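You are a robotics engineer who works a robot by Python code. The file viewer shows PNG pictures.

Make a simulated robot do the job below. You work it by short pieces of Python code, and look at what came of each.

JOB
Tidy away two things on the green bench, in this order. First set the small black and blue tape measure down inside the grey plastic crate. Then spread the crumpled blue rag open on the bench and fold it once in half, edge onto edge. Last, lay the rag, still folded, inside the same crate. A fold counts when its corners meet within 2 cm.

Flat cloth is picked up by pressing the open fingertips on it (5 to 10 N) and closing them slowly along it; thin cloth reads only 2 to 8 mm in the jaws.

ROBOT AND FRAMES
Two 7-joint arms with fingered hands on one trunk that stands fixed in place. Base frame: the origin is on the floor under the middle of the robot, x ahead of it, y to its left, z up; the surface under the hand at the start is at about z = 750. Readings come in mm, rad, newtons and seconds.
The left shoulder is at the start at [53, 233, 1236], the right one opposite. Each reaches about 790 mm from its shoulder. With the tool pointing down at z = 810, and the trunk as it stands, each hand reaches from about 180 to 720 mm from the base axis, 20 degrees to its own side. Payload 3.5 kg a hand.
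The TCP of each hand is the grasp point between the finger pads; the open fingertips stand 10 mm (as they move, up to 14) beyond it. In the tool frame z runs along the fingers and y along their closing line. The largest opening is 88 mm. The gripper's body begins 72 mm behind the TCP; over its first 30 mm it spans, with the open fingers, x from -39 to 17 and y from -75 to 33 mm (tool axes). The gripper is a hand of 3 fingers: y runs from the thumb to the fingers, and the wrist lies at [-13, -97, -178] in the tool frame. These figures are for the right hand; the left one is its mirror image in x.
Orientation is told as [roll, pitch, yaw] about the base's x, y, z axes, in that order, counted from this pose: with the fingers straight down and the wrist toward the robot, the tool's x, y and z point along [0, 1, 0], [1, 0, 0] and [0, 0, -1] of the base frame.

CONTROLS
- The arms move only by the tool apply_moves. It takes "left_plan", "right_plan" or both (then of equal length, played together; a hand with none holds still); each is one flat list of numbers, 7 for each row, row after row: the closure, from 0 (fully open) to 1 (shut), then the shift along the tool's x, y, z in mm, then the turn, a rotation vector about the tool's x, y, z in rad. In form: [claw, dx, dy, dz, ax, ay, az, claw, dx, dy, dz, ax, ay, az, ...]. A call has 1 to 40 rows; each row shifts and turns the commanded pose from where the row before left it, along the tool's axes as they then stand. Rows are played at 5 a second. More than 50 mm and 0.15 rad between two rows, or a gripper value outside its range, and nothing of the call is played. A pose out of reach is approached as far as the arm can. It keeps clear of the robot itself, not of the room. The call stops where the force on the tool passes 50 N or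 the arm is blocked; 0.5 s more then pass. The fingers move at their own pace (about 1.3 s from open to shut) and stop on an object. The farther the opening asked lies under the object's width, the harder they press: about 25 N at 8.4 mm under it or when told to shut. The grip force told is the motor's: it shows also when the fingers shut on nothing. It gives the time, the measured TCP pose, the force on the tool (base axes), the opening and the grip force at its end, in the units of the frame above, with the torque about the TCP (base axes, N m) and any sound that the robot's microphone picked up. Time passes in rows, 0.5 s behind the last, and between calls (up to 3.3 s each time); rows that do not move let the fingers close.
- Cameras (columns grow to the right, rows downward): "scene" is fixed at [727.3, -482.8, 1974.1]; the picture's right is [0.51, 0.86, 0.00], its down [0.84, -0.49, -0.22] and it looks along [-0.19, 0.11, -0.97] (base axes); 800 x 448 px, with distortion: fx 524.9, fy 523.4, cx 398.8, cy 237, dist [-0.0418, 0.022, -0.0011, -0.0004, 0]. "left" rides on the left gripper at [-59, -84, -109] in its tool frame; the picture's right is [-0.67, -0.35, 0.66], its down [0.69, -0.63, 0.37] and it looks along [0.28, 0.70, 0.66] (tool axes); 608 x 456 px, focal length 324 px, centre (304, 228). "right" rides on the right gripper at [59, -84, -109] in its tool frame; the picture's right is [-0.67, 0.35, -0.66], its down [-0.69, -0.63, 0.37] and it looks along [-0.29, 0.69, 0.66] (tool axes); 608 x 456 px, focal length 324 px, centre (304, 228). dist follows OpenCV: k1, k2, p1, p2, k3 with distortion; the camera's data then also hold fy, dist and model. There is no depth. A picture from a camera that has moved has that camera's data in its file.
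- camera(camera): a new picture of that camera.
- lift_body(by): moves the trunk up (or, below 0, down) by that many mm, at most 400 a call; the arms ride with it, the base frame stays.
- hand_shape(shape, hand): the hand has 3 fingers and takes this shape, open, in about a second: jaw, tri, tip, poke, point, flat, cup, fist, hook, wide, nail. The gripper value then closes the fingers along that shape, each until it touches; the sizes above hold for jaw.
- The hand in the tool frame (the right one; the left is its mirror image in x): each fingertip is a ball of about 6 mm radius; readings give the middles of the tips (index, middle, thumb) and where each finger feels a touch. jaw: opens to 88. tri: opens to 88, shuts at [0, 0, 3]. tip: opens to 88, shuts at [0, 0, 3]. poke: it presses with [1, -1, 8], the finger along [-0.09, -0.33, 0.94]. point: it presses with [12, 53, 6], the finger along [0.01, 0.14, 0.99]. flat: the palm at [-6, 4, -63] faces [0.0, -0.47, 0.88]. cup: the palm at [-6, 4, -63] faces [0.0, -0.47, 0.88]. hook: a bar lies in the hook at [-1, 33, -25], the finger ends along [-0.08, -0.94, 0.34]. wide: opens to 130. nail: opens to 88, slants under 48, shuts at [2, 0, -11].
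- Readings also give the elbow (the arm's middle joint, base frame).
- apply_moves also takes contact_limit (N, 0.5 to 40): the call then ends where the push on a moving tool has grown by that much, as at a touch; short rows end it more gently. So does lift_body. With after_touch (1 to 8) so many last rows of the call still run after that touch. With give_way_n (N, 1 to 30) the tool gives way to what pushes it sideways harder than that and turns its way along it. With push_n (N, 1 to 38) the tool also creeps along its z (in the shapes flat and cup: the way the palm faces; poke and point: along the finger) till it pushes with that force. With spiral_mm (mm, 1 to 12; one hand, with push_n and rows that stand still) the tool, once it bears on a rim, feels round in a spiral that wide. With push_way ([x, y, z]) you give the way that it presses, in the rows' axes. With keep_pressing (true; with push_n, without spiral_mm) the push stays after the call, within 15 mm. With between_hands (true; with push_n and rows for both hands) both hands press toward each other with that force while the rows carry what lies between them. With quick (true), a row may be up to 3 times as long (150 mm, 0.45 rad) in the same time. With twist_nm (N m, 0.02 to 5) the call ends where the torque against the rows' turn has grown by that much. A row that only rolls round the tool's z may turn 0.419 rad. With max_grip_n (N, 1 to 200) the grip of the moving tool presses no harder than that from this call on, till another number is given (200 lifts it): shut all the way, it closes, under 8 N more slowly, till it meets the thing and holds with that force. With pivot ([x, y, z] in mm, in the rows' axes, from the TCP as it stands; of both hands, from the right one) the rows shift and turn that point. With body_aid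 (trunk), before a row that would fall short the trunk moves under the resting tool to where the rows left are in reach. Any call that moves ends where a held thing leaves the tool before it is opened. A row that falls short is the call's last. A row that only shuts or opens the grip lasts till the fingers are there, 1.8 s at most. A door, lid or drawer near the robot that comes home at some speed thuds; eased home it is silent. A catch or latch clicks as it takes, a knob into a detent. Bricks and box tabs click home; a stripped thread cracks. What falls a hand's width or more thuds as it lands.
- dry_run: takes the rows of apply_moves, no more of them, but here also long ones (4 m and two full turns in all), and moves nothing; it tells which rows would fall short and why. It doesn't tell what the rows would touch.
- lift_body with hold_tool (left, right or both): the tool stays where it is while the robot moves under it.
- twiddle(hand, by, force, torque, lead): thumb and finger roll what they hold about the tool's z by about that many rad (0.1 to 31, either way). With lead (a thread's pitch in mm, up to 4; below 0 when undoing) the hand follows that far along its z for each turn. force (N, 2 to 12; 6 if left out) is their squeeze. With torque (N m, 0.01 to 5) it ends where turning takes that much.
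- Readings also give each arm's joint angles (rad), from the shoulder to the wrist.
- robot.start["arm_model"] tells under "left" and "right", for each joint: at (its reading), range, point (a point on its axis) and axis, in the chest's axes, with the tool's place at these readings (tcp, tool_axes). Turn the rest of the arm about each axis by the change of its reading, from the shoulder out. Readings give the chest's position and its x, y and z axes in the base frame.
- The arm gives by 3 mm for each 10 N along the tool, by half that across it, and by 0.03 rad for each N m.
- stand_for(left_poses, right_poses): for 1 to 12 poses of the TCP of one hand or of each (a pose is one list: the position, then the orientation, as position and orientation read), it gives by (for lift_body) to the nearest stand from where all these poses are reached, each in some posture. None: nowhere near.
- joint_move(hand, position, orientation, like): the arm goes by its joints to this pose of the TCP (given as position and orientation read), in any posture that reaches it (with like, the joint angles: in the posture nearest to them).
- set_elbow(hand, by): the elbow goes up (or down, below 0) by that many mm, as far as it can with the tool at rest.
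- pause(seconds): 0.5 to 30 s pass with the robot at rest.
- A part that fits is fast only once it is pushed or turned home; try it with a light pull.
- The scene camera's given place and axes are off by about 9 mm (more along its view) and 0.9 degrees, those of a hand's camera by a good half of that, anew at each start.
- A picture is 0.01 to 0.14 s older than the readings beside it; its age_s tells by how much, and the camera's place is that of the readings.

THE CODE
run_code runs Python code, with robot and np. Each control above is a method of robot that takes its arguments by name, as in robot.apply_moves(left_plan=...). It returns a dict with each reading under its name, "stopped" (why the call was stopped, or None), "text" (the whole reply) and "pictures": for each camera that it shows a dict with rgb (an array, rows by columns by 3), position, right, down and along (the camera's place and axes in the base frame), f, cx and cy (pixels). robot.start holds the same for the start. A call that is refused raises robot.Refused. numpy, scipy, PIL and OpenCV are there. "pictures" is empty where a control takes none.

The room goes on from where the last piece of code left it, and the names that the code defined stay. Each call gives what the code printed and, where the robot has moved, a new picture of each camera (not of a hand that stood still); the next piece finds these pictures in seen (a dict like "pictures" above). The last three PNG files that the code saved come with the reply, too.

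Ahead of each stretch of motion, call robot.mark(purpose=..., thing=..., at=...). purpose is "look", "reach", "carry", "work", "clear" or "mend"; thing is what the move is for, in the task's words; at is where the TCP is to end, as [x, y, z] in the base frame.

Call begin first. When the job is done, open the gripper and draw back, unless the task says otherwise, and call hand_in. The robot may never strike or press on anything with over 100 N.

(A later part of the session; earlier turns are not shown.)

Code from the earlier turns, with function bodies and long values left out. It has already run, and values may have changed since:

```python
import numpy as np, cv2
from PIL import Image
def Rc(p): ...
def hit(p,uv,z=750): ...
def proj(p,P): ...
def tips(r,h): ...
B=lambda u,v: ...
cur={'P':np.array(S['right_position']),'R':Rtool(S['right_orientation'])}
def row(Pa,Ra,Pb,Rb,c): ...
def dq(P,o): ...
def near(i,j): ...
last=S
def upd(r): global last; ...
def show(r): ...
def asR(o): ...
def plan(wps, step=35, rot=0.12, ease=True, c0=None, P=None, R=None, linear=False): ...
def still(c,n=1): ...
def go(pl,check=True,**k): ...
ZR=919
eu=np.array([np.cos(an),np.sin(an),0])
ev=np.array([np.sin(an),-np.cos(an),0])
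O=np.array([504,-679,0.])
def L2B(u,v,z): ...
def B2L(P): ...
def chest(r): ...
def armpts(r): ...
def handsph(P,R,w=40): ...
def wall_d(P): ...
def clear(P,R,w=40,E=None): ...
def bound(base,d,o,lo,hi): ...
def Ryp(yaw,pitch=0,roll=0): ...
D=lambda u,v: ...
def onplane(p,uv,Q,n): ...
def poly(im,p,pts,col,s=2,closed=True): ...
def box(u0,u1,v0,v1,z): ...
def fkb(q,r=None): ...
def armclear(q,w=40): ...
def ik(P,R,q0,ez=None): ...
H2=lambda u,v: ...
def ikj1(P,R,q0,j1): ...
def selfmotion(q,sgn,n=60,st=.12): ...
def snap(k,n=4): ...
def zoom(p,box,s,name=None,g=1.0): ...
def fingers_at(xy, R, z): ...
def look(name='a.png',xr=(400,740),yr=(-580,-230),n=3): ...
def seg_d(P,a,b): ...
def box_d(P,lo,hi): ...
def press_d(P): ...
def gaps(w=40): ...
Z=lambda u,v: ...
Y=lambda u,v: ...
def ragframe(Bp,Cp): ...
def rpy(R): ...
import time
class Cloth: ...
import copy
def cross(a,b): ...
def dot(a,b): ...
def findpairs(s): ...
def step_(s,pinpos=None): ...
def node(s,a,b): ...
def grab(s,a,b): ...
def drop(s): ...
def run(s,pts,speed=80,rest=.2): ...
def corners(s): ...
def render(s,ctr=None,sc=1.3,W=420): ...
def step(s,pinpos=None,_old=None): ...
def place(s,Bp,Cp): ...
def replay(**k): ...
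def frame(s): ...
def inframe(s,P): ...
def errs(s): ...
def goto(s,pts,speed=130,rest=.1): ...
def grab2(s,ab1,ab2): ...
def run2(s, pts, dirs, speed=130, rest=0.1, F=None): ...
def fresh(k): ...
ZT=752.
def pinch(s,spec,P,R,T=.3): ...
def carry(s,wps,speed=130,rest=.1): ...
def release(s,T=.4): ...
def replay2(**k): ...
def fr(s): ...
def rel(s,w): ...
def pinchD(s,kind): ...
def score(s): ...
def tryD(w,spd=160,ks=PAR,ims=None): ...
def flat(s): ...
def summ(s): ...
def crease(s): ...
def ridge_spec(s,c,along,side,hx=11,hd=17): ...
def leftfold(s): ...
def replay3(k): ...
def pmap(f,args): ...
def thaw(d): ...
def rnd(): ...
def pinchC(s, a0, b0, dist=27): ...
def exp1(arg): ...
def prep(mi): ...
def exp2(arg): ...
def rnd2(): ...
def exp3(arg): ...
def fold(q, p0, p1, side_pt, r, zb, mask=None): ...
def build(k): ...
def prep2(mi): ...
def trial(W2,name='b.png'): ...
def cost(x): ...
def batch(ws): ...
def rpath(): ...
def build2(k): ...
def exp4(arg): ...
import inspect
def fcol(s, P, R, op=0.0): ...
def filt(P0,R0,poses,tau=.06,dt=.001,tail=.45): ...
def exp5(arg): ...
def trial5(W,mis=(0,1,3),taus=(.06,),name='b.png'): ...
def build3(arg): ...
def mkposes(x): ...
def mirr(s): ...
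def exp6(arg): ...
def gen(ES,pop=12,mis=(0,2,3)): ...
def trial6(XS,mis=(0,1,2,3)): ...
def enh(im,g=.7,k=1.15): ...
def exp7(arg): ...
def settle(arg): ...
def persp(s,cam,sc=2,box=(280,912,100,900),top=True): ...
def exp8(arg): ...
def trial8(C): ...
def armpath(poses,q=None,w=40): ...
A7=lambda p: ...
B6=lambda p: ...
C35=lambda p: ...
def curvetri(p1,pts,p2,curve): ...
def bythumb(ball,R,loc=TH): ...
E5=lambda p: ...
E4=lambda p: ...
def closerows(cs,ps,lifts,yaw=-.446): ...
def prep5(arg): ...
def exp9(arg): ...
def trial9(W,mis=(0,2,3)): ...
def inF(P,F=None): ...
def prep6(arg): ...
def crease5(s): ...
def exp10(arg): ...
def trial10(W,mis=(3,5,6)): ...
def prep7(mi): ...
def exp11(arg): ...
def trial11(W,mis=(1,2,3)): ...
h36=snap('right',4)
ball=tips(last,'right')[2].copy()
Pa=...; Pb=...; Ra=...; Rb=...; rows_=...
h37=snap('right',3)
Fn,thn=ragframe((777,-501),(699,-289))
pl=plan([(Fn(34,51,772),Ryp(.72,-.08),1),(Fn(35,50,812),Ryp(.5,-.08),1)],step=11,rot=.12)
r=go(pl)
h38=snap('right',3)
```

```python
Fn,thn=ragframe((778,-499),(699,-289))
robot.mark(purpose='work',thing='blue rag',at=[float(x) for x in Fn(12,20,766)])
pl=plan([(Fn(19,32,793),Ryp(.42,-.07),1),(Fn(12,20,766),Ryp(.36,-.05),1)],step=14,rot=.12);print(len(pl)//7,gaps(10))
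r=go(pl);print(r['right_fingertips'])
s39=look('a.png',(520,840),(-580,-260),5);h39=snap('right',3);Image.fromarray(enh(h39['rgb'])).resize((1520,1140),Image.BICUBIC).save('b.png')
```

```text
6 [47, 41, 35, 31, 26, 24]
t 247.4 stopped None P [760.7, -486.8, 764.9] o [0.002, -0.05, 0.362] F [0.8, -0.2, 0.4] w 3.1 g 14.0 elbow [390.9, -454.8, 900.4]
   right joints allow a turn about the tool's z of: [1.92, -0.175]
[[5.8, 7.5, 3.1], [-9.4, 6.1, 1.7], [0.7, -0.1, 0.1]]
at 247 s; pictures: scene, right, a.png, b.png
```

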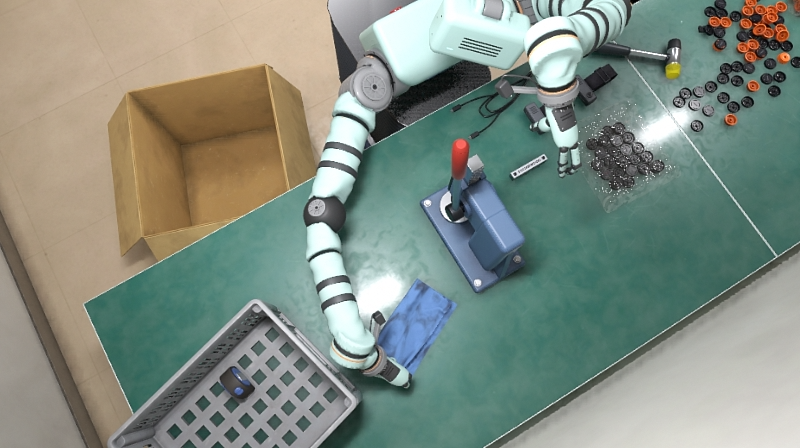

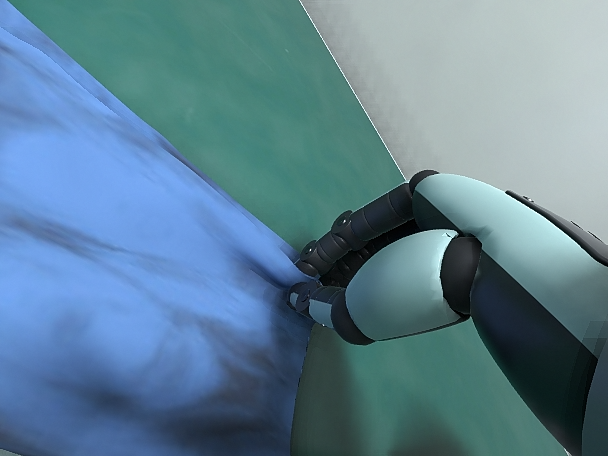

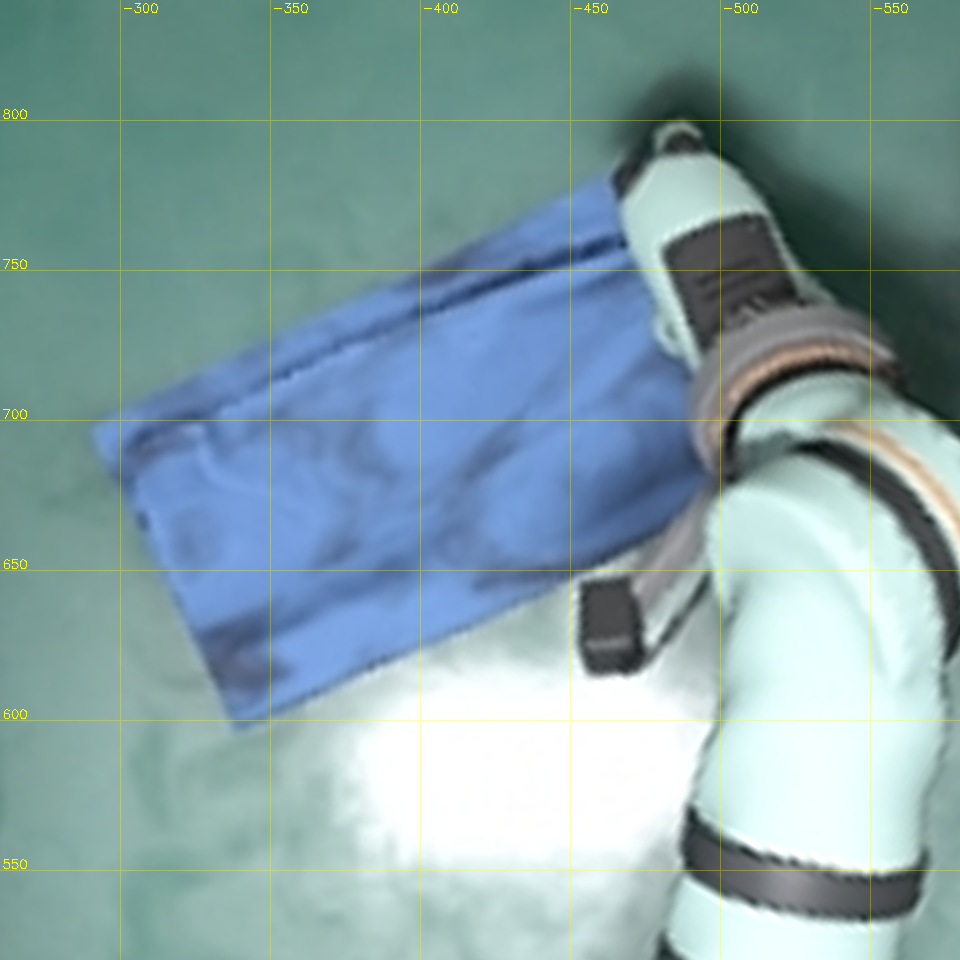

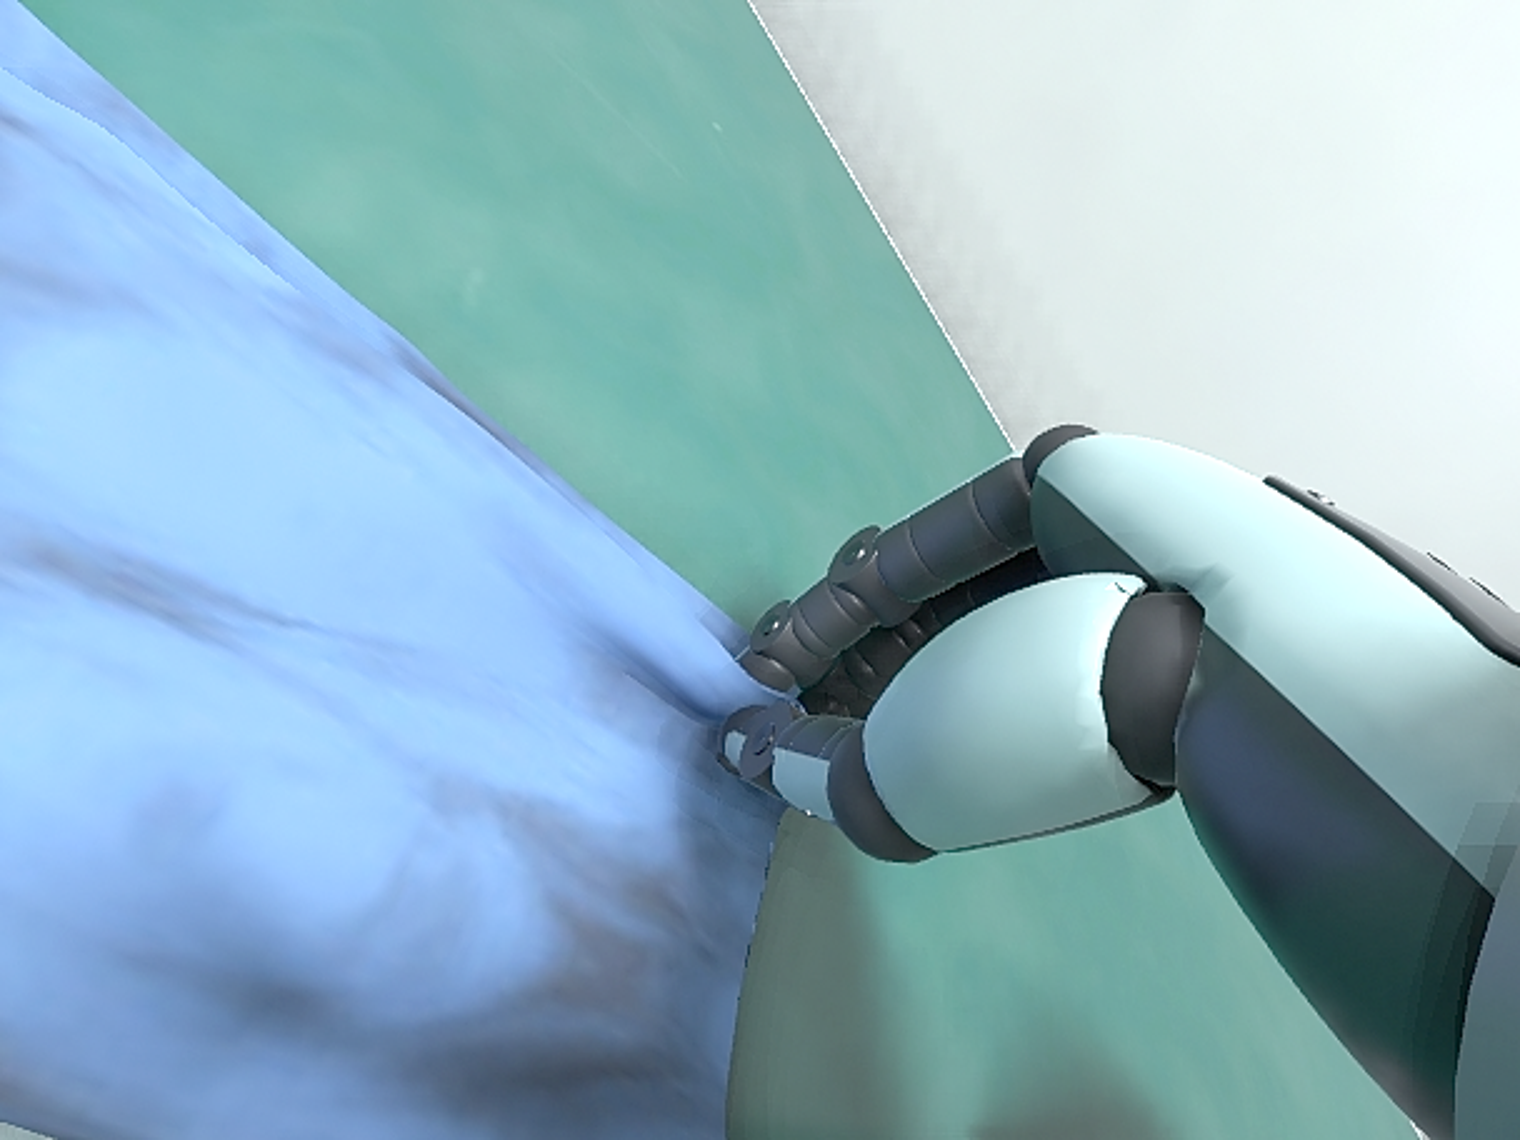

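```python
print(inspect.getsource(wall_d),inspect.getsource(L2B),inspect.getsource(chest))
qc=np.array(last['right_joint angles'])
def full(P,R,q0,w=10,ez=1100):
    q,e=ik(P,R,q0,ez=ez);c,i,d=armclear(q,w);return q,e,c,i
res={}
for (u,v,z) in [(55,62,800),(55,62,830),(55,62,860)]:
    for yaw in (-1.3,-.9,-.5,-.1,.27):
        best=None
        for p in (-.1,.1,.3,.5,.7):
            for ro in (-.5,-.25,0,.25,.5):
                R=Ryp(yaw,p,ro);P=L2B(u,v,z);W_=P+R@[-13,-97,-178]
                if np.linalg.norm(W_-[180,-235,900])>590: continue
                g=min(wall_d(x)-r_ for x,r_ in handsph(P,R,10))
                if best is None or g>best[0]: best=(round(g),p,ro)
        if best:
            q,e,c,i=full(L2B(u,v,z),Ryp(yaw,best[1],best[2]),qc+[0,0,0,0,0,0,.4-yaw]);print((u,v,z),yaw,best,round(e,1),round(c),i,q.round(2).tolist())
        else: print((u,v,z),yaw,None)
```

```text
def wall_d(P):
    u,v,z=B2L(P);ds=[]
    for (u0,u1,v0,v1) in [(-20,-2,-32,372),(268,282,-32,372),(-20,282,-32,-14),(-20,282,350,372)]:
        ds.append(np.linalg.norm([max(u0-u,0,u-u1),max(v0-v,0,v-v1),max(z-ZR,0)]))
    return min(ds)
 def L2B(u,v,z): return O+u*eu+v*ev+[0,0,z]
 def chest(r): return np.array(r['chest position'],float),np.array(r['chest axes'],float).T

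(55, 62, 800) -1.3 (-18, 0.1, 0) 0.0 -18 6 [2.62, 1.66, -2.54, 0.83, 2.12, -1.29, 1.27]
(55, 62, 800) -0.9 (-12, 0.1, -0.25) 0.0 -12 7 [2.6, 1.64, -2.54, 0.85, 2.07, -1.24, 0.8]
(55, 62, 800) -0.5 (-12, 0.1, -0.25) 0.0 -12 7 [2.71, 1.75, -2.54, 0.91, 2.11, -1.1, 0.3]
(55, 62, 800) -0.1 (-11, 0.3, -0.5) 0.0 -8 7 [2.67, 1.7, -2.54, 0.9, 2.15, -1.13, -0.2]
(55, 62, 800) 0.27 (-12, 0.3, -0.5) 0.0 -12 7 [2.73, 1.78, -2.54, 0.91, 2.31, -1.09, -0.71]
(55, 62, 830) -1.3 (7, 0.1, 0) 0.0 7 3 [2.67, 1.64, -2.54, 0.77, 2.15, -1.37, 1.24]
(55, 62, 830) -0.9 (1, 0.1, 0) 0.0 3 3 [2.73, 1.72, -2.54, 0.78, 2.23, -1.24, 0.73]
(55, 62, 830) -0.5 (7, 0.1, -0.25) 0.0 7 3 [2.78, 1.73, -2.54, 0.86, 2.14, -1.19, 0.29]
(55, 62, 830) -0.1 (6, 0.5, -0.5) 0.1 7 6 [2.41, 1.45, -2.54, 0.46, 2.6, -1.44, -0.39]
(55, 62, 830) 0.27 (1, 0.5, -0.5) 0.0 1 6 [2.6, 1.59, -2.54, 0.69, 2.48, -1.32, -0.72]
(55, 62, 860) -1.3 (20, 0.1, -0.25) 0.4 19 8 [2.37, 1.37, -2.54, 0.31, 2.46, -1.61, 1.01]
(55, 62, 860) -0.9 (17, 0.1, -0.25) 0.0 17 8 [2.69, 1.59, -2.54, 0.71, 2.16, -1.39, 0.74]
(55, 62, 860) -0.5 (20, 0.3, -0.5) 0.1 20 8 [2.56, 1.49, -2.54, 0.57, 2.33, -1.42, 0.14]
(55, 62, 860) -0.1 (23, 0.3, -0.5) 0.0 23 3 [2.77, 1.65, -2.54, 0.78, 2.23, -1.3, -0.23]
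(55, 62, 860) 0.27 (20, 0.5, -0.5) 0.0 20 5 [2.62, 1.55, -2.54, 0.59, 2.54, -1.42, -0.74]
at 247 s; pictures: none, as the robot has not moved
```

```python
def hs_local(w):
    s=handsph(np.zeros(3),np.eye(3),w);return np.array([p for p,_ in s]),np.array([r for _,r in s],float)
def wall_dv(P):
    d=P-O;u=d@eu;v=d@ev;z=P[...,2];out=None
    for (u0,u1,v0,v1) in [(-20,-2,-32,372),(268,282,-32,372),(-20,282,-32,-14),(-20,282,350,372)]:
        x=np.sqrt(np.maximum(np.maximum(u0-u,u-u1),0)**2+np.maximum(np.maximum(v0-v,v-v1),0)**2+np.maximum(z-ZR,0)**2);out=x if out is None else np.minimum(out,x)
    return out
HP,HR=hs_local(20);HR[1]=36;HR[2]=35
ORI=[(y,p,ro) for y in np.arange(-1.7,.9,.2) for p in np.arange(-.7,.9,.1) for ro in np.arange(-.8,.61,.1)];RO=np.array([Ryp(*o_) for o_ in ORI]);HO=np.einsum('nij,kj->nki',RO,HP);ORI=np.array(ORI)
def bestpose(u,v,z,mask=None,reach=590):
    P=L2B(u,v,z);X=P+HO;ok=np.linalg.norm(X[:,0]-[180,-235,900],axis=1)<=reach
    if mask is not None: ok&=mask
    if not ok.any(): return -99,None
    g=(wall_dv(X[ok])-HR).min(1);k=g.argmax();return g[k],ORI[ok][k].round(1).tolist()
print(O,ZR,'rows u, columns v');vs=(30,45,60,75,90,110,130,160,190)
print('    ',vs)
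for u in (20,35,50,65,80,100,130,160,200,240):
    o=[]
    for v in vs:
        zz=[z for z in range(780,1000,10) if bestpose(u,v,z)[0]>=8];o.append(zz[0] if zz else 0)
    print(u,o)
for u,v in ((50,60),(50,75),(65,75)):
    for z in (790,810,830): print(u,v,z,bestpose(u,v,z))
# where the shoulder really is
P_,R_,pts=fkb(qc);print(pts.round().tolist())
```

```text
[ 504. -679.    0.] 919 rows u, columns v
     (30, 45, 60, 75, 90, 110, 130, 160, 190)
20 [900, 900, 890, 890, 890, 890, 890, 910, 910]
35 [810, 820, 830, 820, 800, 790, 820, 830, 850]
50 [810, 820, 800, 780, 780, 790, 800, 830, 850]
65 [810, 780, 780, 780, 780, 780, 800, 820, 850]
80 [800, 790, 790, 780, 780, 790, 800, 820, 850]
100 [800, 790, 790, 780, 780, 800, 800, 830, 860]
130 [790, 790, 790, 790, 790, 800, 820, 850, 890]
160 [820, 800, 810, 800, 810, 820, 830, 870, 0]
200 [840, 840, 830, 840, 830, 850, 870, 920, 0]
240 [900, 880, 860, 860, 870, 880, 910, 0, 0]
50 60 790 (np.float64(3.8264996426773124), [-1.7, 0.2, -0.0])
50 60 810 (np.float64(10.426843243892549), [-1.7, 0.2, -0.0])
50 60 830 (np.float64(13.677154683542767), [-1.3, 0.2, -0.1])
50 75 790 (np.float64(9.24504365828684), [-1.5, 0.2, -0.0])
50 75 810 (np.float64(13.444925416066397), [-1.7, 0.1, -0.0])
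50 75 830 (np.float64(15.907725593481011), [-1.5, 0.1, -0.1])
65 75 790 (np.float64(12.94937853693736), [-1.5, 0.2, 0.1])
65 75 810 (np.float64(18.193486580122062), [-1.7, 0.2, 0.1])
65 75 830 (np.float64(20.268585021336186), [-1.5, 0.2, 0.1])
[[156.0, -172.0, 882.0], [184.0, -233.0, 891.0], [240.0, -303.0, 891.0], [393.0, -451.0, 898.0], [477.0, -496.0, 908.0], [665.0, -533.0, 943.0], [698.0, -520.0, 901.0]]
at 247 s; pictures: none, as the robot has not moved
```

```python
def folded(k,cr=115):
    s=Cloth(dt=.001,**k);q=np.c_[s.uv,np.zeros(len(s.uv))];q,m=fold(q,(cr,0),(cr,224),(224,100),3.5,0)
    s.x=np.c_[-q[:,0],q[:,1],q[:,2]]
    for i in range(300): step(s);s.v*=.98
    return (summ(s),crease5(s),s)
KF=[({'N':20,'Lg':12,'mu':.3,'mc':.9,'shear':.05},116),({'N':17,'Lg':12,'mu':.3,'mc':.9,'shear':.06},116),({'N':20,'Lg':10,'mu':.3,'mc':.7,'shear':.08},116),({'N':17,'Lg':14,'mu':.3,'mc':1.,'shear':.04},116)]
o=pmap(lambda a:folded(*a),KF);print([x[:2] for x in o]);MF=[thaw(x[2]) for x in o]
def pairerr(s):
    c=corners(s);return [round(float(np.linalg.norm(c['A']-c['B']))),round(float(np.linalg.norm(c['D']-c['C'])))]
def area(s):
    im=np.zeros((400,400),'u1');P=s.x[:,:2]-s.x[:,:2].mean(0)+200
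    for t in s.T: cv2.fillConvexPoly(im,P[t].round().astype(np.int32),1)
    return round(float(im.sum())/(225*117),2)
def side(s,W=250,sc=.85):
    t=copy.copy(s);c=s.x.mean(0);t.x=np.c_[s.x[:,2],-s.x[:,0],s.x[:,1]];return render(t,None,sc,W)
def pin2(s,a,b,across):
    top=np.where(s.uv[:,0]>122)[0];bot=np.where(s.uv[:,0]<112)[0];p=np.array([-a,b])
    it=top[np.linalg.norm(s.x[top,:2]-p,axis=1).argmin()];ib=bot[np.linalg.norm(s.x[bot,:2]-s.x[it,:2],axis=1).argmin()];h=s.h
    R=Ryp(0 if across else -np.pi/2,0);spec=[]
    for i0,zc,ys in ((it,-2.,6.),(ib,1.,3.2)):
        spec.append((tuple(s.uv[i0]),(0,0,zc)))
        for sg in (-1,1):
            j=i0+sg*(s.N if across else 1);sy=np.sign((s.x[j]-s.x[i0])@R[:,1]);spec.append((tuple(s.uv[j]),(0,sy*ys,zc+np.sqrt(h*h-ys*ys))))
    pinch(s,spec,[s.x[it,0],s.x[it,1],ZT+h+1.5],R,.3)
def exp12(arg):
    mi,a,b,across,zend,mu=arg;s=copy.deepcopy(MF[mi]);pin2(s,a,b,across);P=s.P.copy();R=s.R;d=np.array([0,1.,0]) if b<112 else np.array([0,-1.,0])
    carry(s,[(P+d*15+[0,0,50],R),(P+d*90+[0,0,150],R),(P+d*170+[0,0,225],R)],200,.0)
    for k in range(350): step(s,s.P-[0,0,ZT]+s.loc@R.T);s.v*=.992
    im1=side(s);t=copy.copy(s);e1=pairerr(s);s.mu=mu
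    carry(s,[(P+d*150+[0,0,185],R),(P+d*85+[0,0,110],R),(P+d*15+[0,0,zend+18],R),(P-d*15+[0,0,zend],R)],170,.05);im2=render(s,None,.85,250);release(s,.5)
    return (e1,pairerr(s),area(s),round(float(s.x[:,2].max())),np.vstack([im1,render(s,None,.85,250)]))
def trial12(C,mis=(0,1,2)):
    t=time.time();o=pmap(exp12,[(mi,)+c for c in C for mi in mis]);n=len(mis);print(time.time()-t)
    for i in range(len(C)): print(C[i],[x[:4] for x in o[n*i:n*i+n]])
    r_=[np.hstack([x[4] for x in o[n*i:n*i+n]]) for i in range(len(C))]
    if len(r_)%2: r_.append(r_[0]*0)
    h=len(r_)//2;Image.fromarray(np.hstack([np.vstack(r_[:h]),np.vstack(r_[h:])])).save('b.png')
trial12([(60,24,True,15,.4),(38,24,True,15,.4),(85,24,True,15,.4),(60,200,False,15,.4),(60,200,False,65,.4),(38,200,False,15,.4)])
```

```text
[(([12, 0], [12, 0], 9), [118, 118, 118, 118, 118]), (([13, 0], [13, 0], 10), [98, 98, 98, 98, 98]), (([12, 0], [12, 0], 9), [118, 118, 118, 118, 118]), (([13, 0], [13, 0], 9), [112, 112, 112, 112, 112])]
223.43009686470032
(60, 24, True, 15, 0.4) [([23, 10], [44, 14], 0.77, 29), ([17, 11], [47, 47], 0.77, 26), ([22, 8], [64, 20], 0.84, 26)]
(38, 24, True, 15, 0.4) [([18, 10], [30, 21], 0.73, 35), ([21, 16], [31, 14], 0.72, 36), ([18, 9], [32, 13], 0.73, 31)]
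(85, 24, True, 15, 0.4) [([26, 10], [24, 26], 0.86, 20), ([17, 15], [45, 35], 0.6, 31), ([28, 12], [27, 15], 0.57, 39)]
(60, 200, False, 15, 0.4) [([14, 18], [76, 41], 0.85, 25), ([14, 27], [63, 24], 0.8, 35), ([16, 29], [45, 46], 0.72, 28)]
(60, 200, False, 65, 0.4) [([14, 18], [13, 12], 1.02, 3), ([14, 27], [37, 23], 0.58, 45), ([16, 29], [16, 15], 0.71, 20)]
(38, 200, False, 15, 0.4) [([8, 16], [20, 24], 0.77, 25), ([13, 21], [13, 31], 0.94, 17), ([10, 18], [15, 24], 0.87, 27)]
at 247 s; pictures: b.png
```

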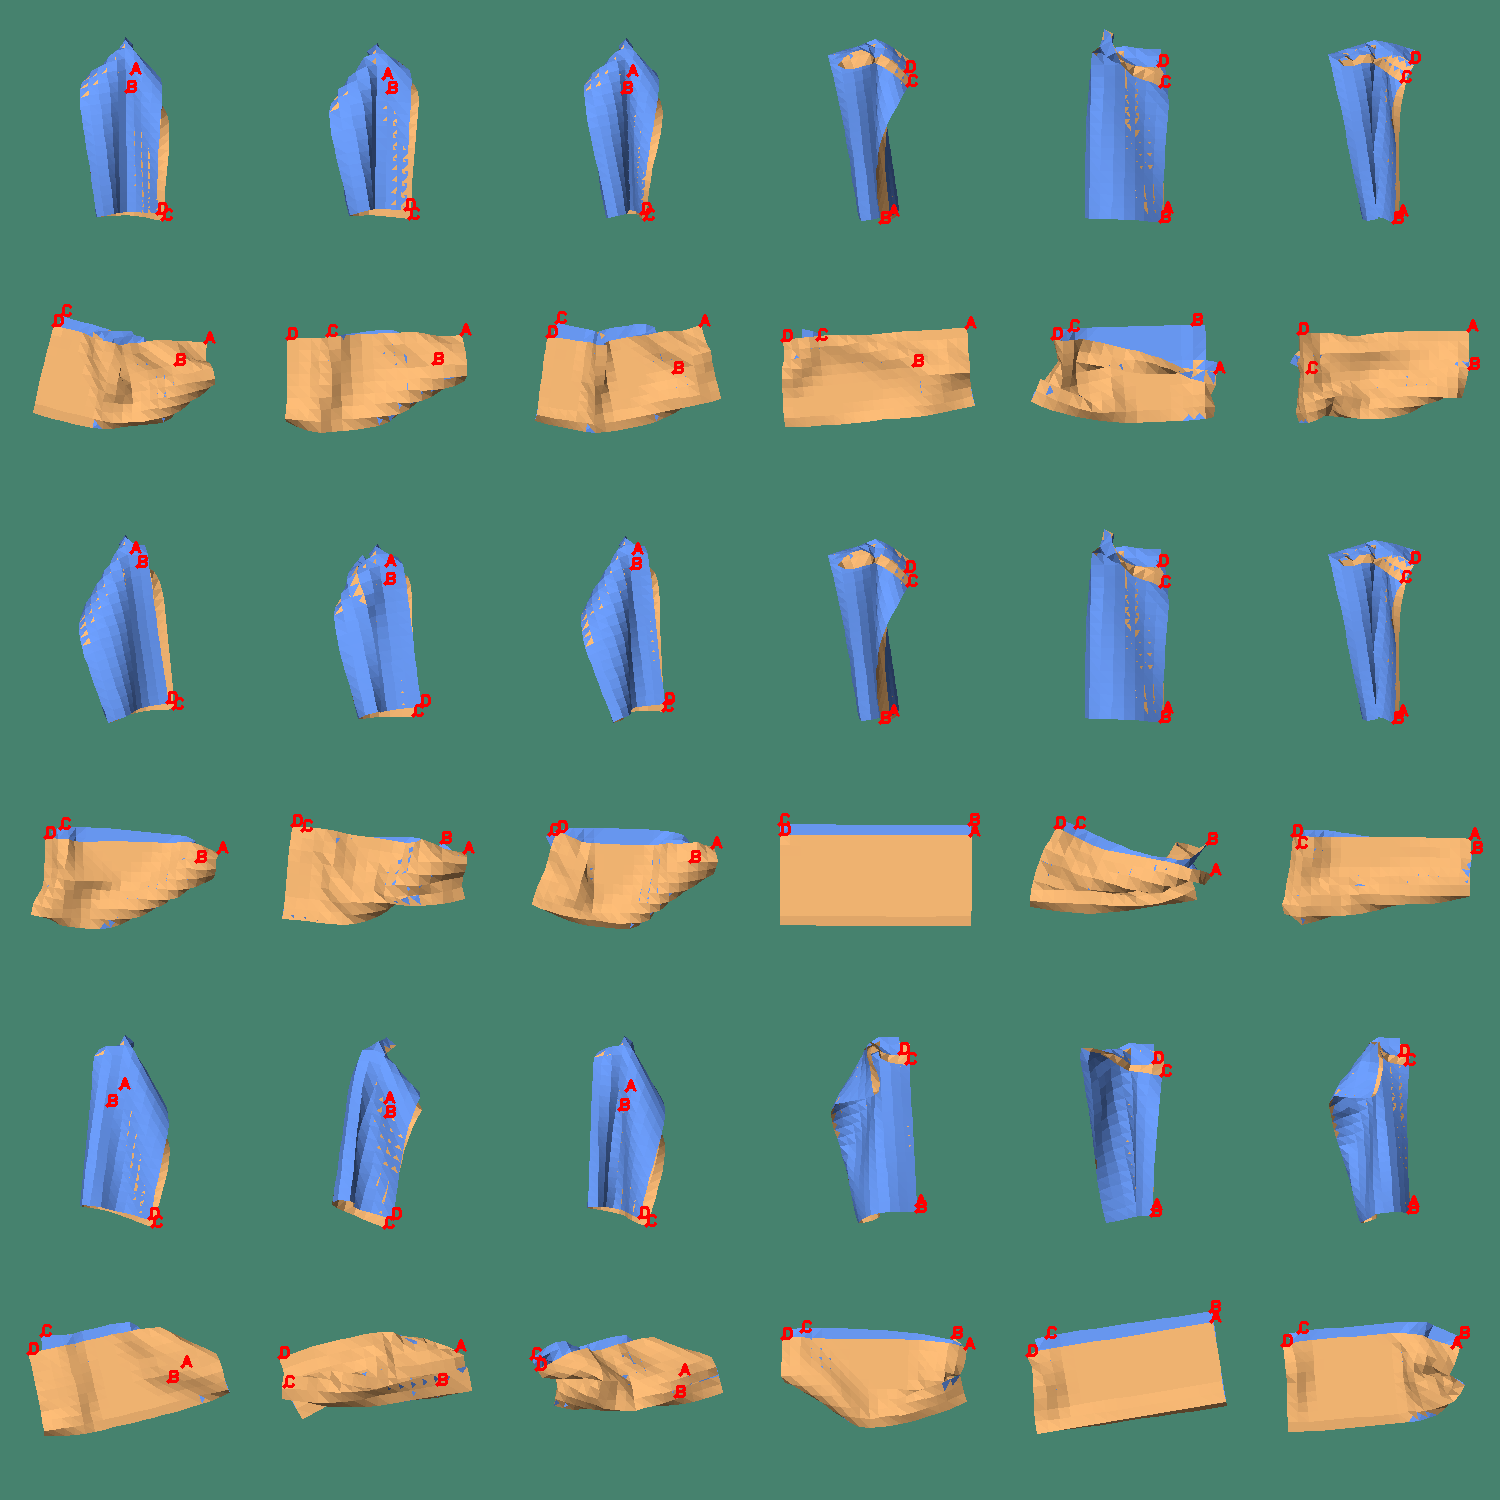

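```python
ORI=[(y,p,ro) for y in np.arange(-3.3,.9,.2) for p in np.arange(-.9,1.01,.1) for ro in np.arange(-.9,.91,.1)];RO=np.array([Ryp(*o_) for o_ in ORI]);HO=np.einsum('nij,kj->nki',RO,HP);ORI=np.array(ORI)
for u,v in ((45,62),(55,62),(55,85),(200,62),(215,62),(215,85)):
    o=[]
    for y in (-3.1,-2.9,-2.5,-2.1,-1.7,-1.3,-.9,-.5,-.1,.3):
        m=abs(ORI[:,0]-y)<.01;zz=None
        for z in range(780,1000,10):
            g,ori=bestpose(u,v,z,m)
            if g>=7: zz=(z,ori[1],ori[2]);break
        o.append((y,zz))
    print((u,v),o)
```

```text
(45, 62) [(-3.1, (910, 0.2, 0.8)), (-2.9, (900, -0.1, 0.7)), (-2.5, (890, -0.2, 0.4)), (-2.1, (880, -0.1, 0.1)), (-1.7, (810, 0.1, -0.1)), (-1.3, (830, 0.2, -0.1)), (-0.9, (840, 0.2, -0.2)), (-0.5, (830, 0.2, -0.4)), (-0.1, (830, 0.4, -0.5)), (0.3, (840, 0.5, -0.4))]
(55, 62) [(-3.1, (910, 0.3, 0.8)), (-2.9, (900, -0.0, 0.7)), (-2.5, (890, -0.1, 0.4)), (-2.1, (850, 0.1, 0.1)), (-1.7, (800, 0.2, -0.0)), (-1.3, (820, 0.2, -0.0)), (-0.9, (830, 0.2, -0.1)), (-0.5, (830, 0.1, -0.3)), (-0.1, (830, 0.4, -0.5)), (0.3, (840, 0.5, -0.4))]
(55, 85) [(-3.1, (900, 0.4, 0.9)), (-2.9, (890, 0.1, 0.8)), (-2.5, (880, -0.1, 0.5)), (-2.1, (830, -0.0, 0.2)), (-1.7, (780, 0.2, 0.1)), (-1.3, (820, 0.1, -0.0)), (-0.9, (840, 0.1, -0.1)), (-0.5, (850, 0.1, -0.2)), (-0.1, (850, 0.2, -0.4)), (0.3, (850, 0.4, -0.5))]
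(200, 62) [(-3.1, None), (-2.9, (930, 1.0, 0.8)), (-2.5, (890, 0.9, 0.7)), (-2.1, (870, 1.0, 0.8)), (-1.7, (840, 0.8, 0.9)), (-1.3, (830, 0.2, 0.6)), (-0.9, (840, -0.1, 0.4)), (-0.5, (840, -0.2, -0.0)), (-0.1, (850, -0.2, -0.3)), (0.3, (870, 0.2, -0.7))]
(215, 62) [(-3.1, None), (-2.9, None), (-2.5, (900, 0.9, 0.8)), (-2.1, (880, 0.8, 0.8)), (-1.7, (860, 0.7, 0.9)), (-1.3, (840, 0.2, 0.7)), (-0.9, (840, -0.1, 0.4)), (-0.5, (840, -0.2, -0.0)), (-0.1, (850, -0.2, -0.3)), (0.3, (890, -0.0, -0.7))]
(215, 85) [(-3.1, None), (-2.9, None), (-2.5, (890, 1.0, 0.9)), (-2.1, (870, 0.7, 0.9)), (-1.7, (850, 0.5, 0.9)), (-1.3, (850, 0.1, 0.8)), (-0.9, (860, -0.3, 0.3)), (-0.5, (870, -0.3, -0.2)), (-0.1, (890, -0.2, -0.7)), (0.3, (920, 0.1, -0.9))]
at 247 s; pictures: none, as the robot has not moved
```

```python
s39=snap('scene',16);h39=snap('right',6)
def rect(cam,Fx,z,ar=(-25,135),br=(-25,250),sc=4.5,name='a.png',gain=None):
    a=np.arange(ar[0],ar[1],1/sc);b=np.arange(br[1],br[0],-1/sc);A_,B_=np.meshgrid(a,b,indexing='ij');o_=Fx(0,0,z);X=o_+A_[...,None]*(Fx(1,0,z)-o_)+B_[...,None]*(Fx(0,1,z)-o_)
    uv=np.array(proj(cam,X.reshape(-1,3))).reshape(X.shape[:2]+(2,)).astype('f4');im=cv2.remap(np.array(cam['rgb']).astype('f4'),uv[...,0],uv[...,1],cv2.INTER_CUBIC)
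    im=enh(np.clip(im,0,255)) if gain is None else np.clip((im-[50,75,105])*gain,0,255).astype('uint8');im=np.ascontiguousarray(im)
    for t in range(-20,260,10):
        y=int((t-ar[0])*sc);x=int((br[1]-t)*sc);L=14 if t%50==0 else 7
        cv2.line(im,(0,y),(L,y),(255,255,0),1);cv2.line(im,(im.shape[1]-L,y),(im.shape[1],y),(255,255,0),1);cv2.line(im,(x,0),(x,L),(255,255,0),1)
    for aa in (0,112):
        for bb in (0,112,224): cv2.drawMarker(im,(int((br[1]-bb)*sc),int((aa-ar[0])*sc)),(255,0,0),cv2.MARKER_CROSS,9,1)
    if name: Image.fromarray(im).save(name)
    return im
Fn,thn=ragframe((796.5,-491),(697,-291))
Image.fromarray(np.vstack([rect(s39,Fn,755,name=None,gain=1.7),rect(h39,Fn,756,name=None)])).save('a.png');print(inF(cur['P'],Fn))
```

```text
[ 30.2  19.7 764.9]
at 247 s; pictures: a.png
```

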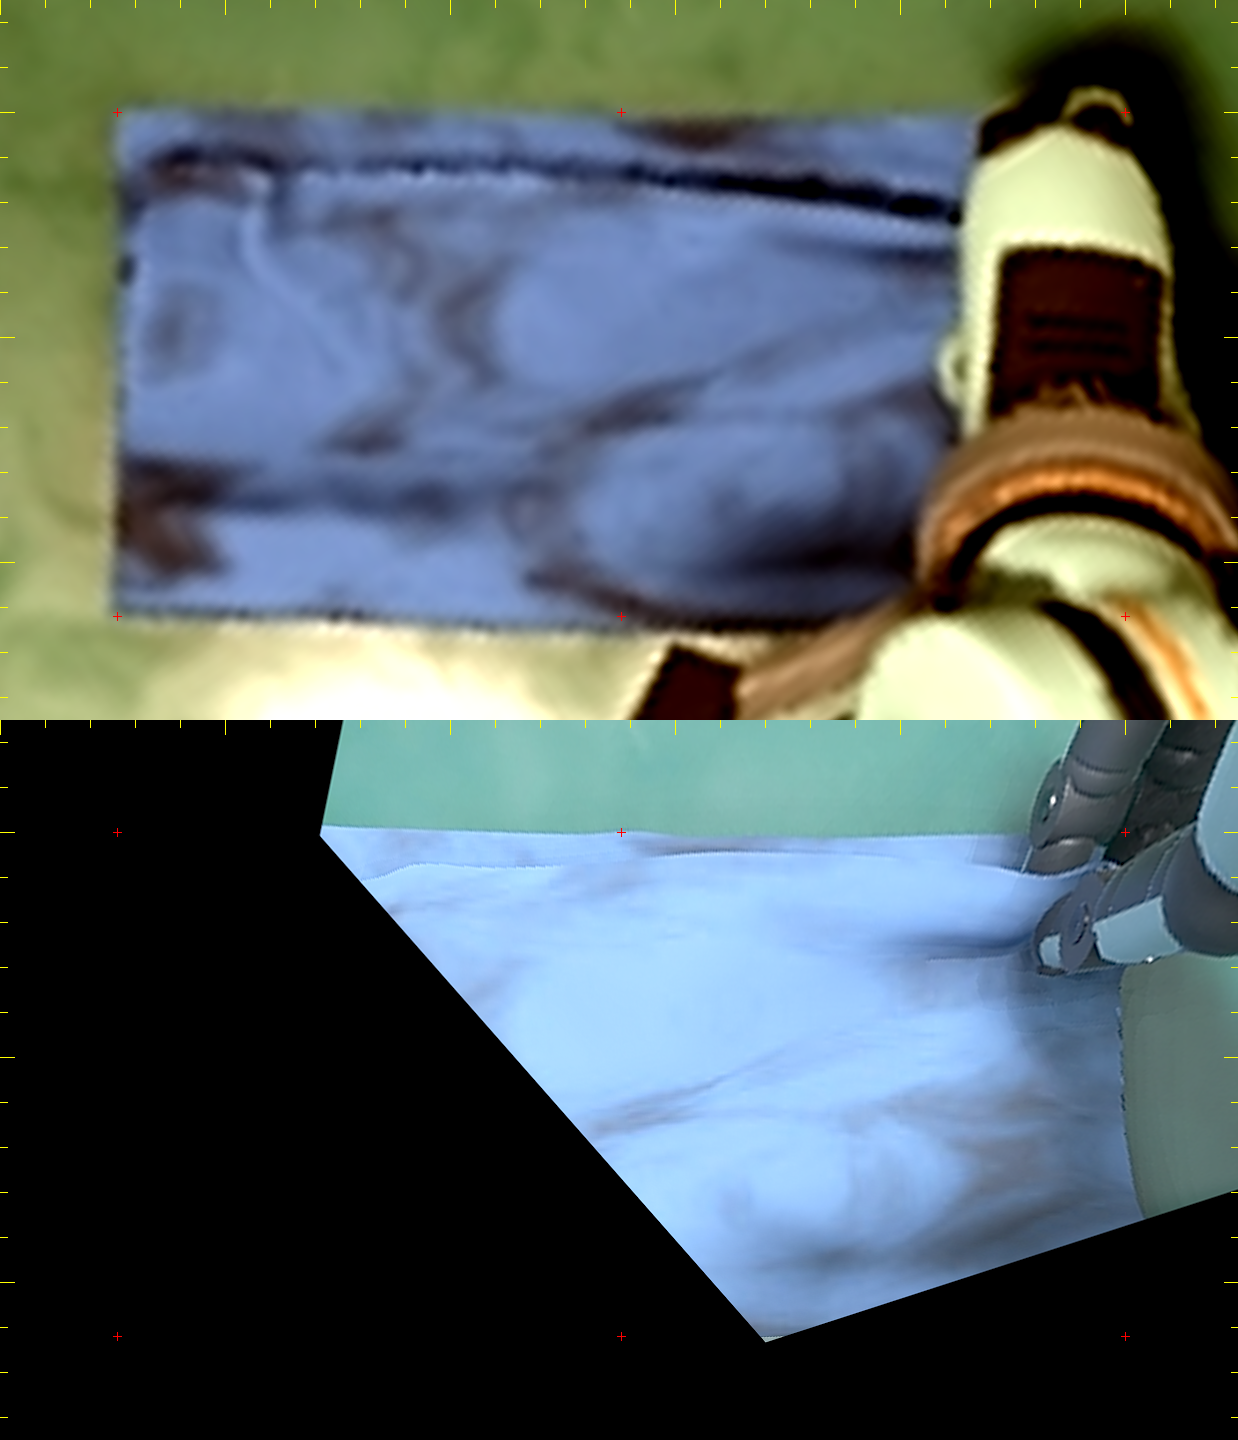

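```python
KF=[({'N':21,'Lg':11,'mu':.25,'mc':.9,'shear':.06},115),({'N':19,'Lg':12,'mu':.25,'mc':.9,'shear':.05},115),({'N':23,'Lg':11,'mu':.25,'mc':1.,'shear':.08},116),({'N':20,'Lg':10,'mu':.25,'mc':.8,'shear':.08},116)]
o=pmap(lambda a:folded(*a),KF);print([x[:2] for x in o]);MF=[thaw(x[2]) for x in o]
def exp13(arg):
    mi,w1,w2=arg;s=copy.deepcopy(MF[mi]);i=node(s,213,22);s.pin=([i],);s.loc=np.array([[0,0,0.]]);s.fac();s.P=s.x[i]+[0,0,ZT];s.R=np.eye(3);B0=s.x[[0,s.N-1]].copy();Fm,_=fr(s);m=np.array([224-s.uv[i,0],s.uv[i,1],0])
    carry(s,[(Fm(*(m+p)),s.R) for p in w1],150,.05);c1=crease5(s);Fm,_=fr(s)
    carry(s,[(Fm(*(m+p)),s.R) for p in w2],130,.05);sl=round(float(np.linalg.norm(s.x[[0,s.N-1]]-B0,axis=1).max()));release(s,.2)
    return (c1,summ(s)[:2],crease5(s),sl,render(s,None,.9,250))
def trial13(W,mis=(0,1,3)):
    o=pmap(exp13,[(mi,)+w for w in W for mi in mis]);n=len(mis)
    for i in range(len(W)): print(i,[x[:4] for x in o[n*i:n*i+n]])
    r_=[np.hstack([x[4] for x in o[n*i:n*i+n]]) for i in range(len(W))]
    if len(r_)%2: r_.append(r_[0]*0)
    h=len(r_)//2;Image.fromarray(np.hstack([np.vstack(r_[:h]),np.vstack(r_[h:])])).save('b.png')
trial13([([(22,8,795),(42,20,840)],[(14,10,805),(1,5,759)]),
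         ([(22,8,795),(35,25,840),(60,35,860)],[(30,18,828),(10,9,795),(1,5,759)]),
         ([(18,15,790),(25,45,835)],[(6,22,800),(1,6,759)]),
         ([(18,15,790),(25,50,830),(30,80,850)],[(8,40,812),(0,18,785),(1,6,759)]),
         ([(14,4,778),(10,8,795)],[(3,6,780),(1,6,759)]),
         ([(22,5,795),(45,14,835)],[(16,8,805),(1,7,759)])])
```

```text
[(([11, 0], [11, 0], 7), [112, 112, 112, 112, 112]), (([10, 0], [10, 0], 7), [112, 112, 112, 112, 112]), (([14, 0], [14, 0], 9), [114, 114, 114, 114, 114]), (([12, 0], [12, 0], 9), [118, 118, 118, 118, 118])]
0 [([105, 112, 113, 112, 112], ([0, 11], [5, -11]), [112, 112, 112, 111, 112], 2), ([104, 115, 113, 112, 112], ([0, 10], [1, -16]), [112, 112, 112, 112, 112], 1), ([105, 116, 119, 118, 117], ([10, 1], [11, -4]), [116, 118, 117, 118, 118], 2)]
1 [([96, 111, 123, 113, 112], ([-4, 20], [4, -22]), [105, 112, 115, 112, 112], 4), ([94, 112, 123, 112, 112], ([0, 12], [2, -25]), [112, 113, 112, 112, 112], 1), ([93, 112, 118, 118, 117], ([4, 22], [12, -3]), [107, 116, 117, 117, 118], 3)]
2 [([91, 110, 112, 112, 112], ([14, 46], [11, 0]), [108, 112, 111, 111, 112], 2), ([92, 110, 112, 112, 112], ([2, 14], [10, 0]), [112, 112, 112, 112, 112], 1), ([93, 110, 118, 118, 118], ([3, 25], [12, 1]), [106, 112, 116, 117, 118], 4)]
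3 [([66, 100, 112, 112, 112], ([0, 9], [11, 0]), [112, 112, 112, 112, 112], 0), ([66, 101, 112, 112, 112], ([0, 8], [10, 0]), [112, 112, 112, 112, 112], 2), ([67, 101, 118, 118, 118], ([3, 25], [12, 1]), [106, 112, 116, 117, 118], 1)]
4 [([110, 113, 112, 112, 112], ([0, 6], [11, 0]), [112, 112, 112, 112, 112], 1), ([111, 113, 112, 112, 112], ([0, 2], [10, 2]), [112, 112, 112, 111, 112], 4), ([106, 116, 118, 118, 118], ([4, 23], [12, 1]), [106, 112, 116, 117, 118], 9)]
5 [([112, 119, 118, 112, 112], ([1, 15], [1, -18]), [111, 112, 112, 112, 112], 1), ([111, 120, 115, 112, 111], ([0, 13], [0, -18]), [112, 113, 112, 112, 111], 1), ([107, 118, 119, 118, 117], ([4, 25], [12, -2]), [106, 116, 117, 117, 118], 5)]
at 247 s; pictures: b.png
```

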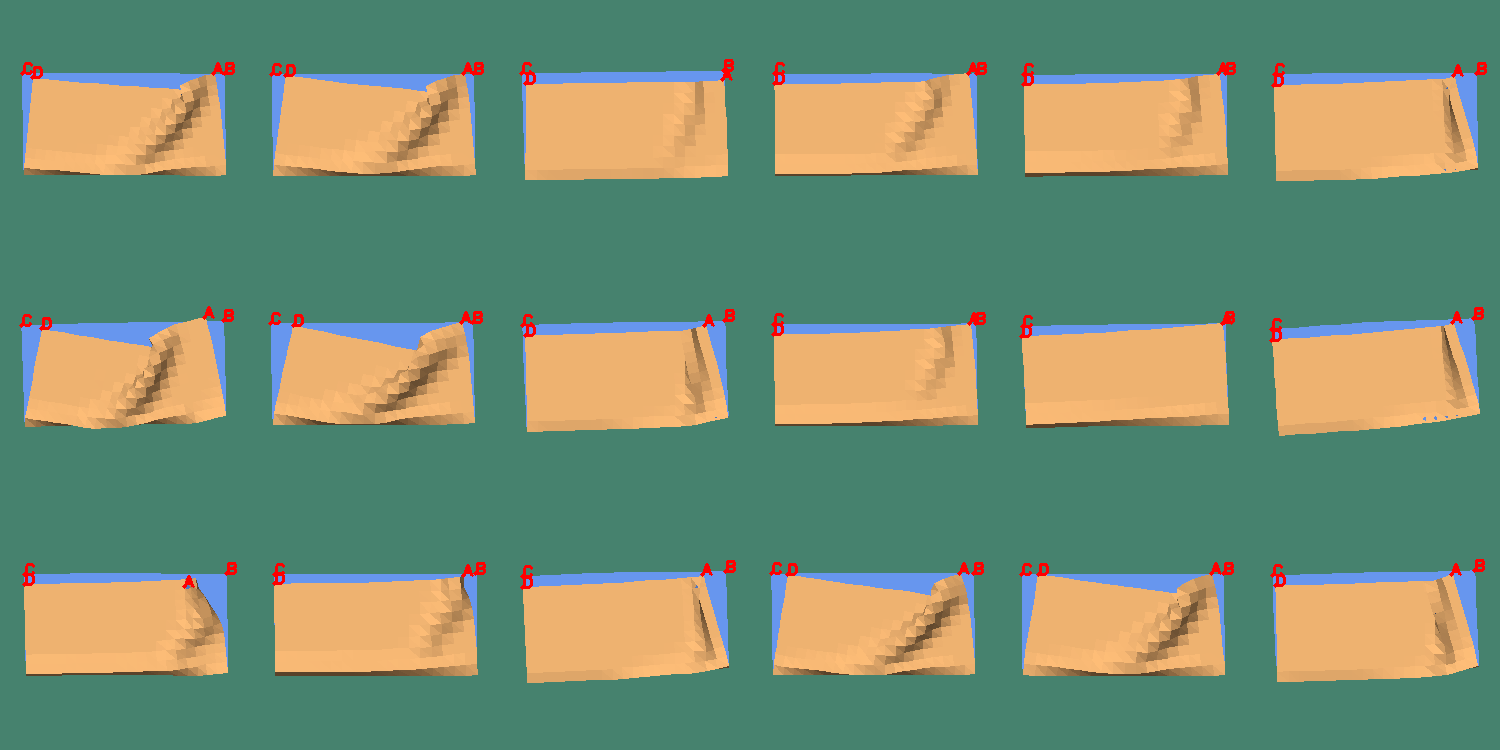

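```python
def folded(k,cr=115,r_=3.5):
    s=Cloth(dt=.001,**k);q=np.c_[s.uv,np.zeros(len(s.uv))];q,m=fold(q,(cr,0),(cr,224),(224,100),r_,0)
    s.x=np.c_[-q[:,0],q[:,1],q[:,2]]
    for i in range(300): step(s);s.v*=.98
    return (summ(s),crease5(s),s)
KF=[({'N':17,'Lg':12,'mu':.27,'mc':.9,'shear':.06},116,5),({'N':19,'Lg':12,'mu':.27,'mc':.9,'shear':.05},115,4),({'N':17,'Lg':14,'mu':.27,'mc':.8,'shear':.04},116,5),({'N':19,'Lg':10,'mu':.27,'mc':.8,'shear':.08},115,4)]
o=pmap(lambda a:folded(*a),KF);print([x[:2] for x in o]);MF=[thaw(x[2]) for x in o]
def pin3(s,a,b,mode):
    top=np.where(s.uv[:,0]>122)[0];bot=np.where(s.uv[:,0]<113)[0];p=np.array([-a,b])
    it=top[np.linalg.norm(s.x[top,:2]-p,axis=1).argmin()];ib=bot[np.linalg.norm(s.x[bot,:2]-s.x[it,:2],axis=1).argmin()];h=s.h;N=s.N
    psi={'x':0,'d':-np.pi/4,'l':-np.pi/2}[mode];R=Ryp(psi,0);spec=[]
    for i0,zc,ys,sg in ((it,-2.,6.,1),(ib,1.,3.2,-1)):
        spec.append((tuple(s.uv[i0]),(0,0,zc)));L=h*(2**.5 if mode=='d' else 1)
        for e in (-1,1):
            j=i0+e*{'x':N,'l':1,'d':sg*N-1}[mode];sy=np.sign((s.x[j]-s.x[i0])@R[:,1]);spec.append((tuple(s.uv[j]),(0,sy*ys,zc+np.sqrt(L*L-ys*ys))))
    pinch(s,spec,[s.x[it,0],s.x[it,1],ZT+L+1.5],R,.25)
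def view(s,ax,W=230,sc=.85):
    t=copy.copy(s);x=s.x
    t.x=np.c_[x[:,2],x[:,0],x[:,1]] if ax==0 else np.c_[x[:,2],-x[:,1],x[:,0]];return render(t,None,sc,W)
def hang(arg):
    mi,a,b,mode=arg;s=copy.deepcopy(MF[mi]);pin3(s,a,b,mode);P=s.P.copy();R=s.R;d=np.array([(s.x[:,0].mean()-P[0]),112-P[1],0]);d/=np.linalg.norm(d)
    carry(s,[(P+d*12+[0,0,50],R),(P+d*85+[0,0,150],R),(P+d*175+[0,0,240],R)],230,.0)
    for k in range(330): step(s,s.P-[0,0,ZT]+s.loc@R.T);s.v*=.99
    X=s.x.reshape(s.N,s.N,3);e=X[:,-1]-(s.P-[0,0,ZT]);im=np.full((230,130,3),255,'u1');cv2.polylines(im,[np.c_[65+e[:,0],115-e[:,1]].round().astype(np.int32)],False,(0,0,200),1)
    return (pairerr(s),round(float(np.ptp(e[:,0]))),round(float(-e[:,2].min())),np.hstack([view(s,0)[:,50:180],view(s,1)[:,65:165],im]),s)
VV=[(42,26,'x'),(28,14,'x'),(38,28,'d'),(60,14,'l'),(44,14,'l'),(28,14,'l'),(44,27,'l')]
t=time.time();o=pmap(hang,[(mi,)+v for v in VV for mi in range(4)]);print(time.time()-t)
HG={(v,mi):o[4*i+mi][4] for i,v in enumerate(VV) for mi in range(4)}
for i,v in enumerate(VV): print(v,[x[:3] for x in o[4*i:4*i+4]])
Image.fromarray(np.vstack([np.hstack([x[3] for x in o[4*i:4*i+4]]) for i in range(len(VV))])).save('b.png')
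```

```text
[(([16, 0], [16, 0], 11), [112, 112, 112, 112, 112]), (([11, 0], [11, 0], 8), [112, 112, 112, 112, 112]), (([16, 0], [16, 0], 11), [112, 112, 112, 112, 112]), (([11, 0], [11, 0], 8), [112, 112, 112, 112, 112])]
159.66978406906128
(42, 26, 'x') [([17, 11], 73, 203), ([14, 11], 62, 212), ([17, 10], 80, 205), ([14, 10], 49, 210)]
(28, 14, 'x') [([16, 14], 35, 225), ([17, 16], 38, 233), ([18, 14], 36, 228), ([16, 14], 40, 230)]
(38, 28, 'd') [([16, 18], 52, 210), ([14, 17], 52, 216), ([16, 14], 60, 210), ([15, 18], 47, 216)]
(60, 14, 'l') [([32, 23], 58, 220), ([30, 21], 54, 225), ([32, 21], 69, 219), ([21, 21], 40, 224)]
(44, 14, 'l') [([23, 16], 55, 224), ([30, 24], 53, 222), ([22, 18], 65, 224), ([20, 21], 50, 223)]
(28, 14, 'l') [([15, 19], 61, 228), ([14, 19], 44, 233), ([16, 16], 62, 230), ([14, 14], 48, 232)]
(44, 27, 'l') [([18, 24], 64, 208), ([19, 12], 63, 207), ([17, 18], 68, 206), ([19, 9], 46, 207)]
at 247 s; pictures: b.png
```

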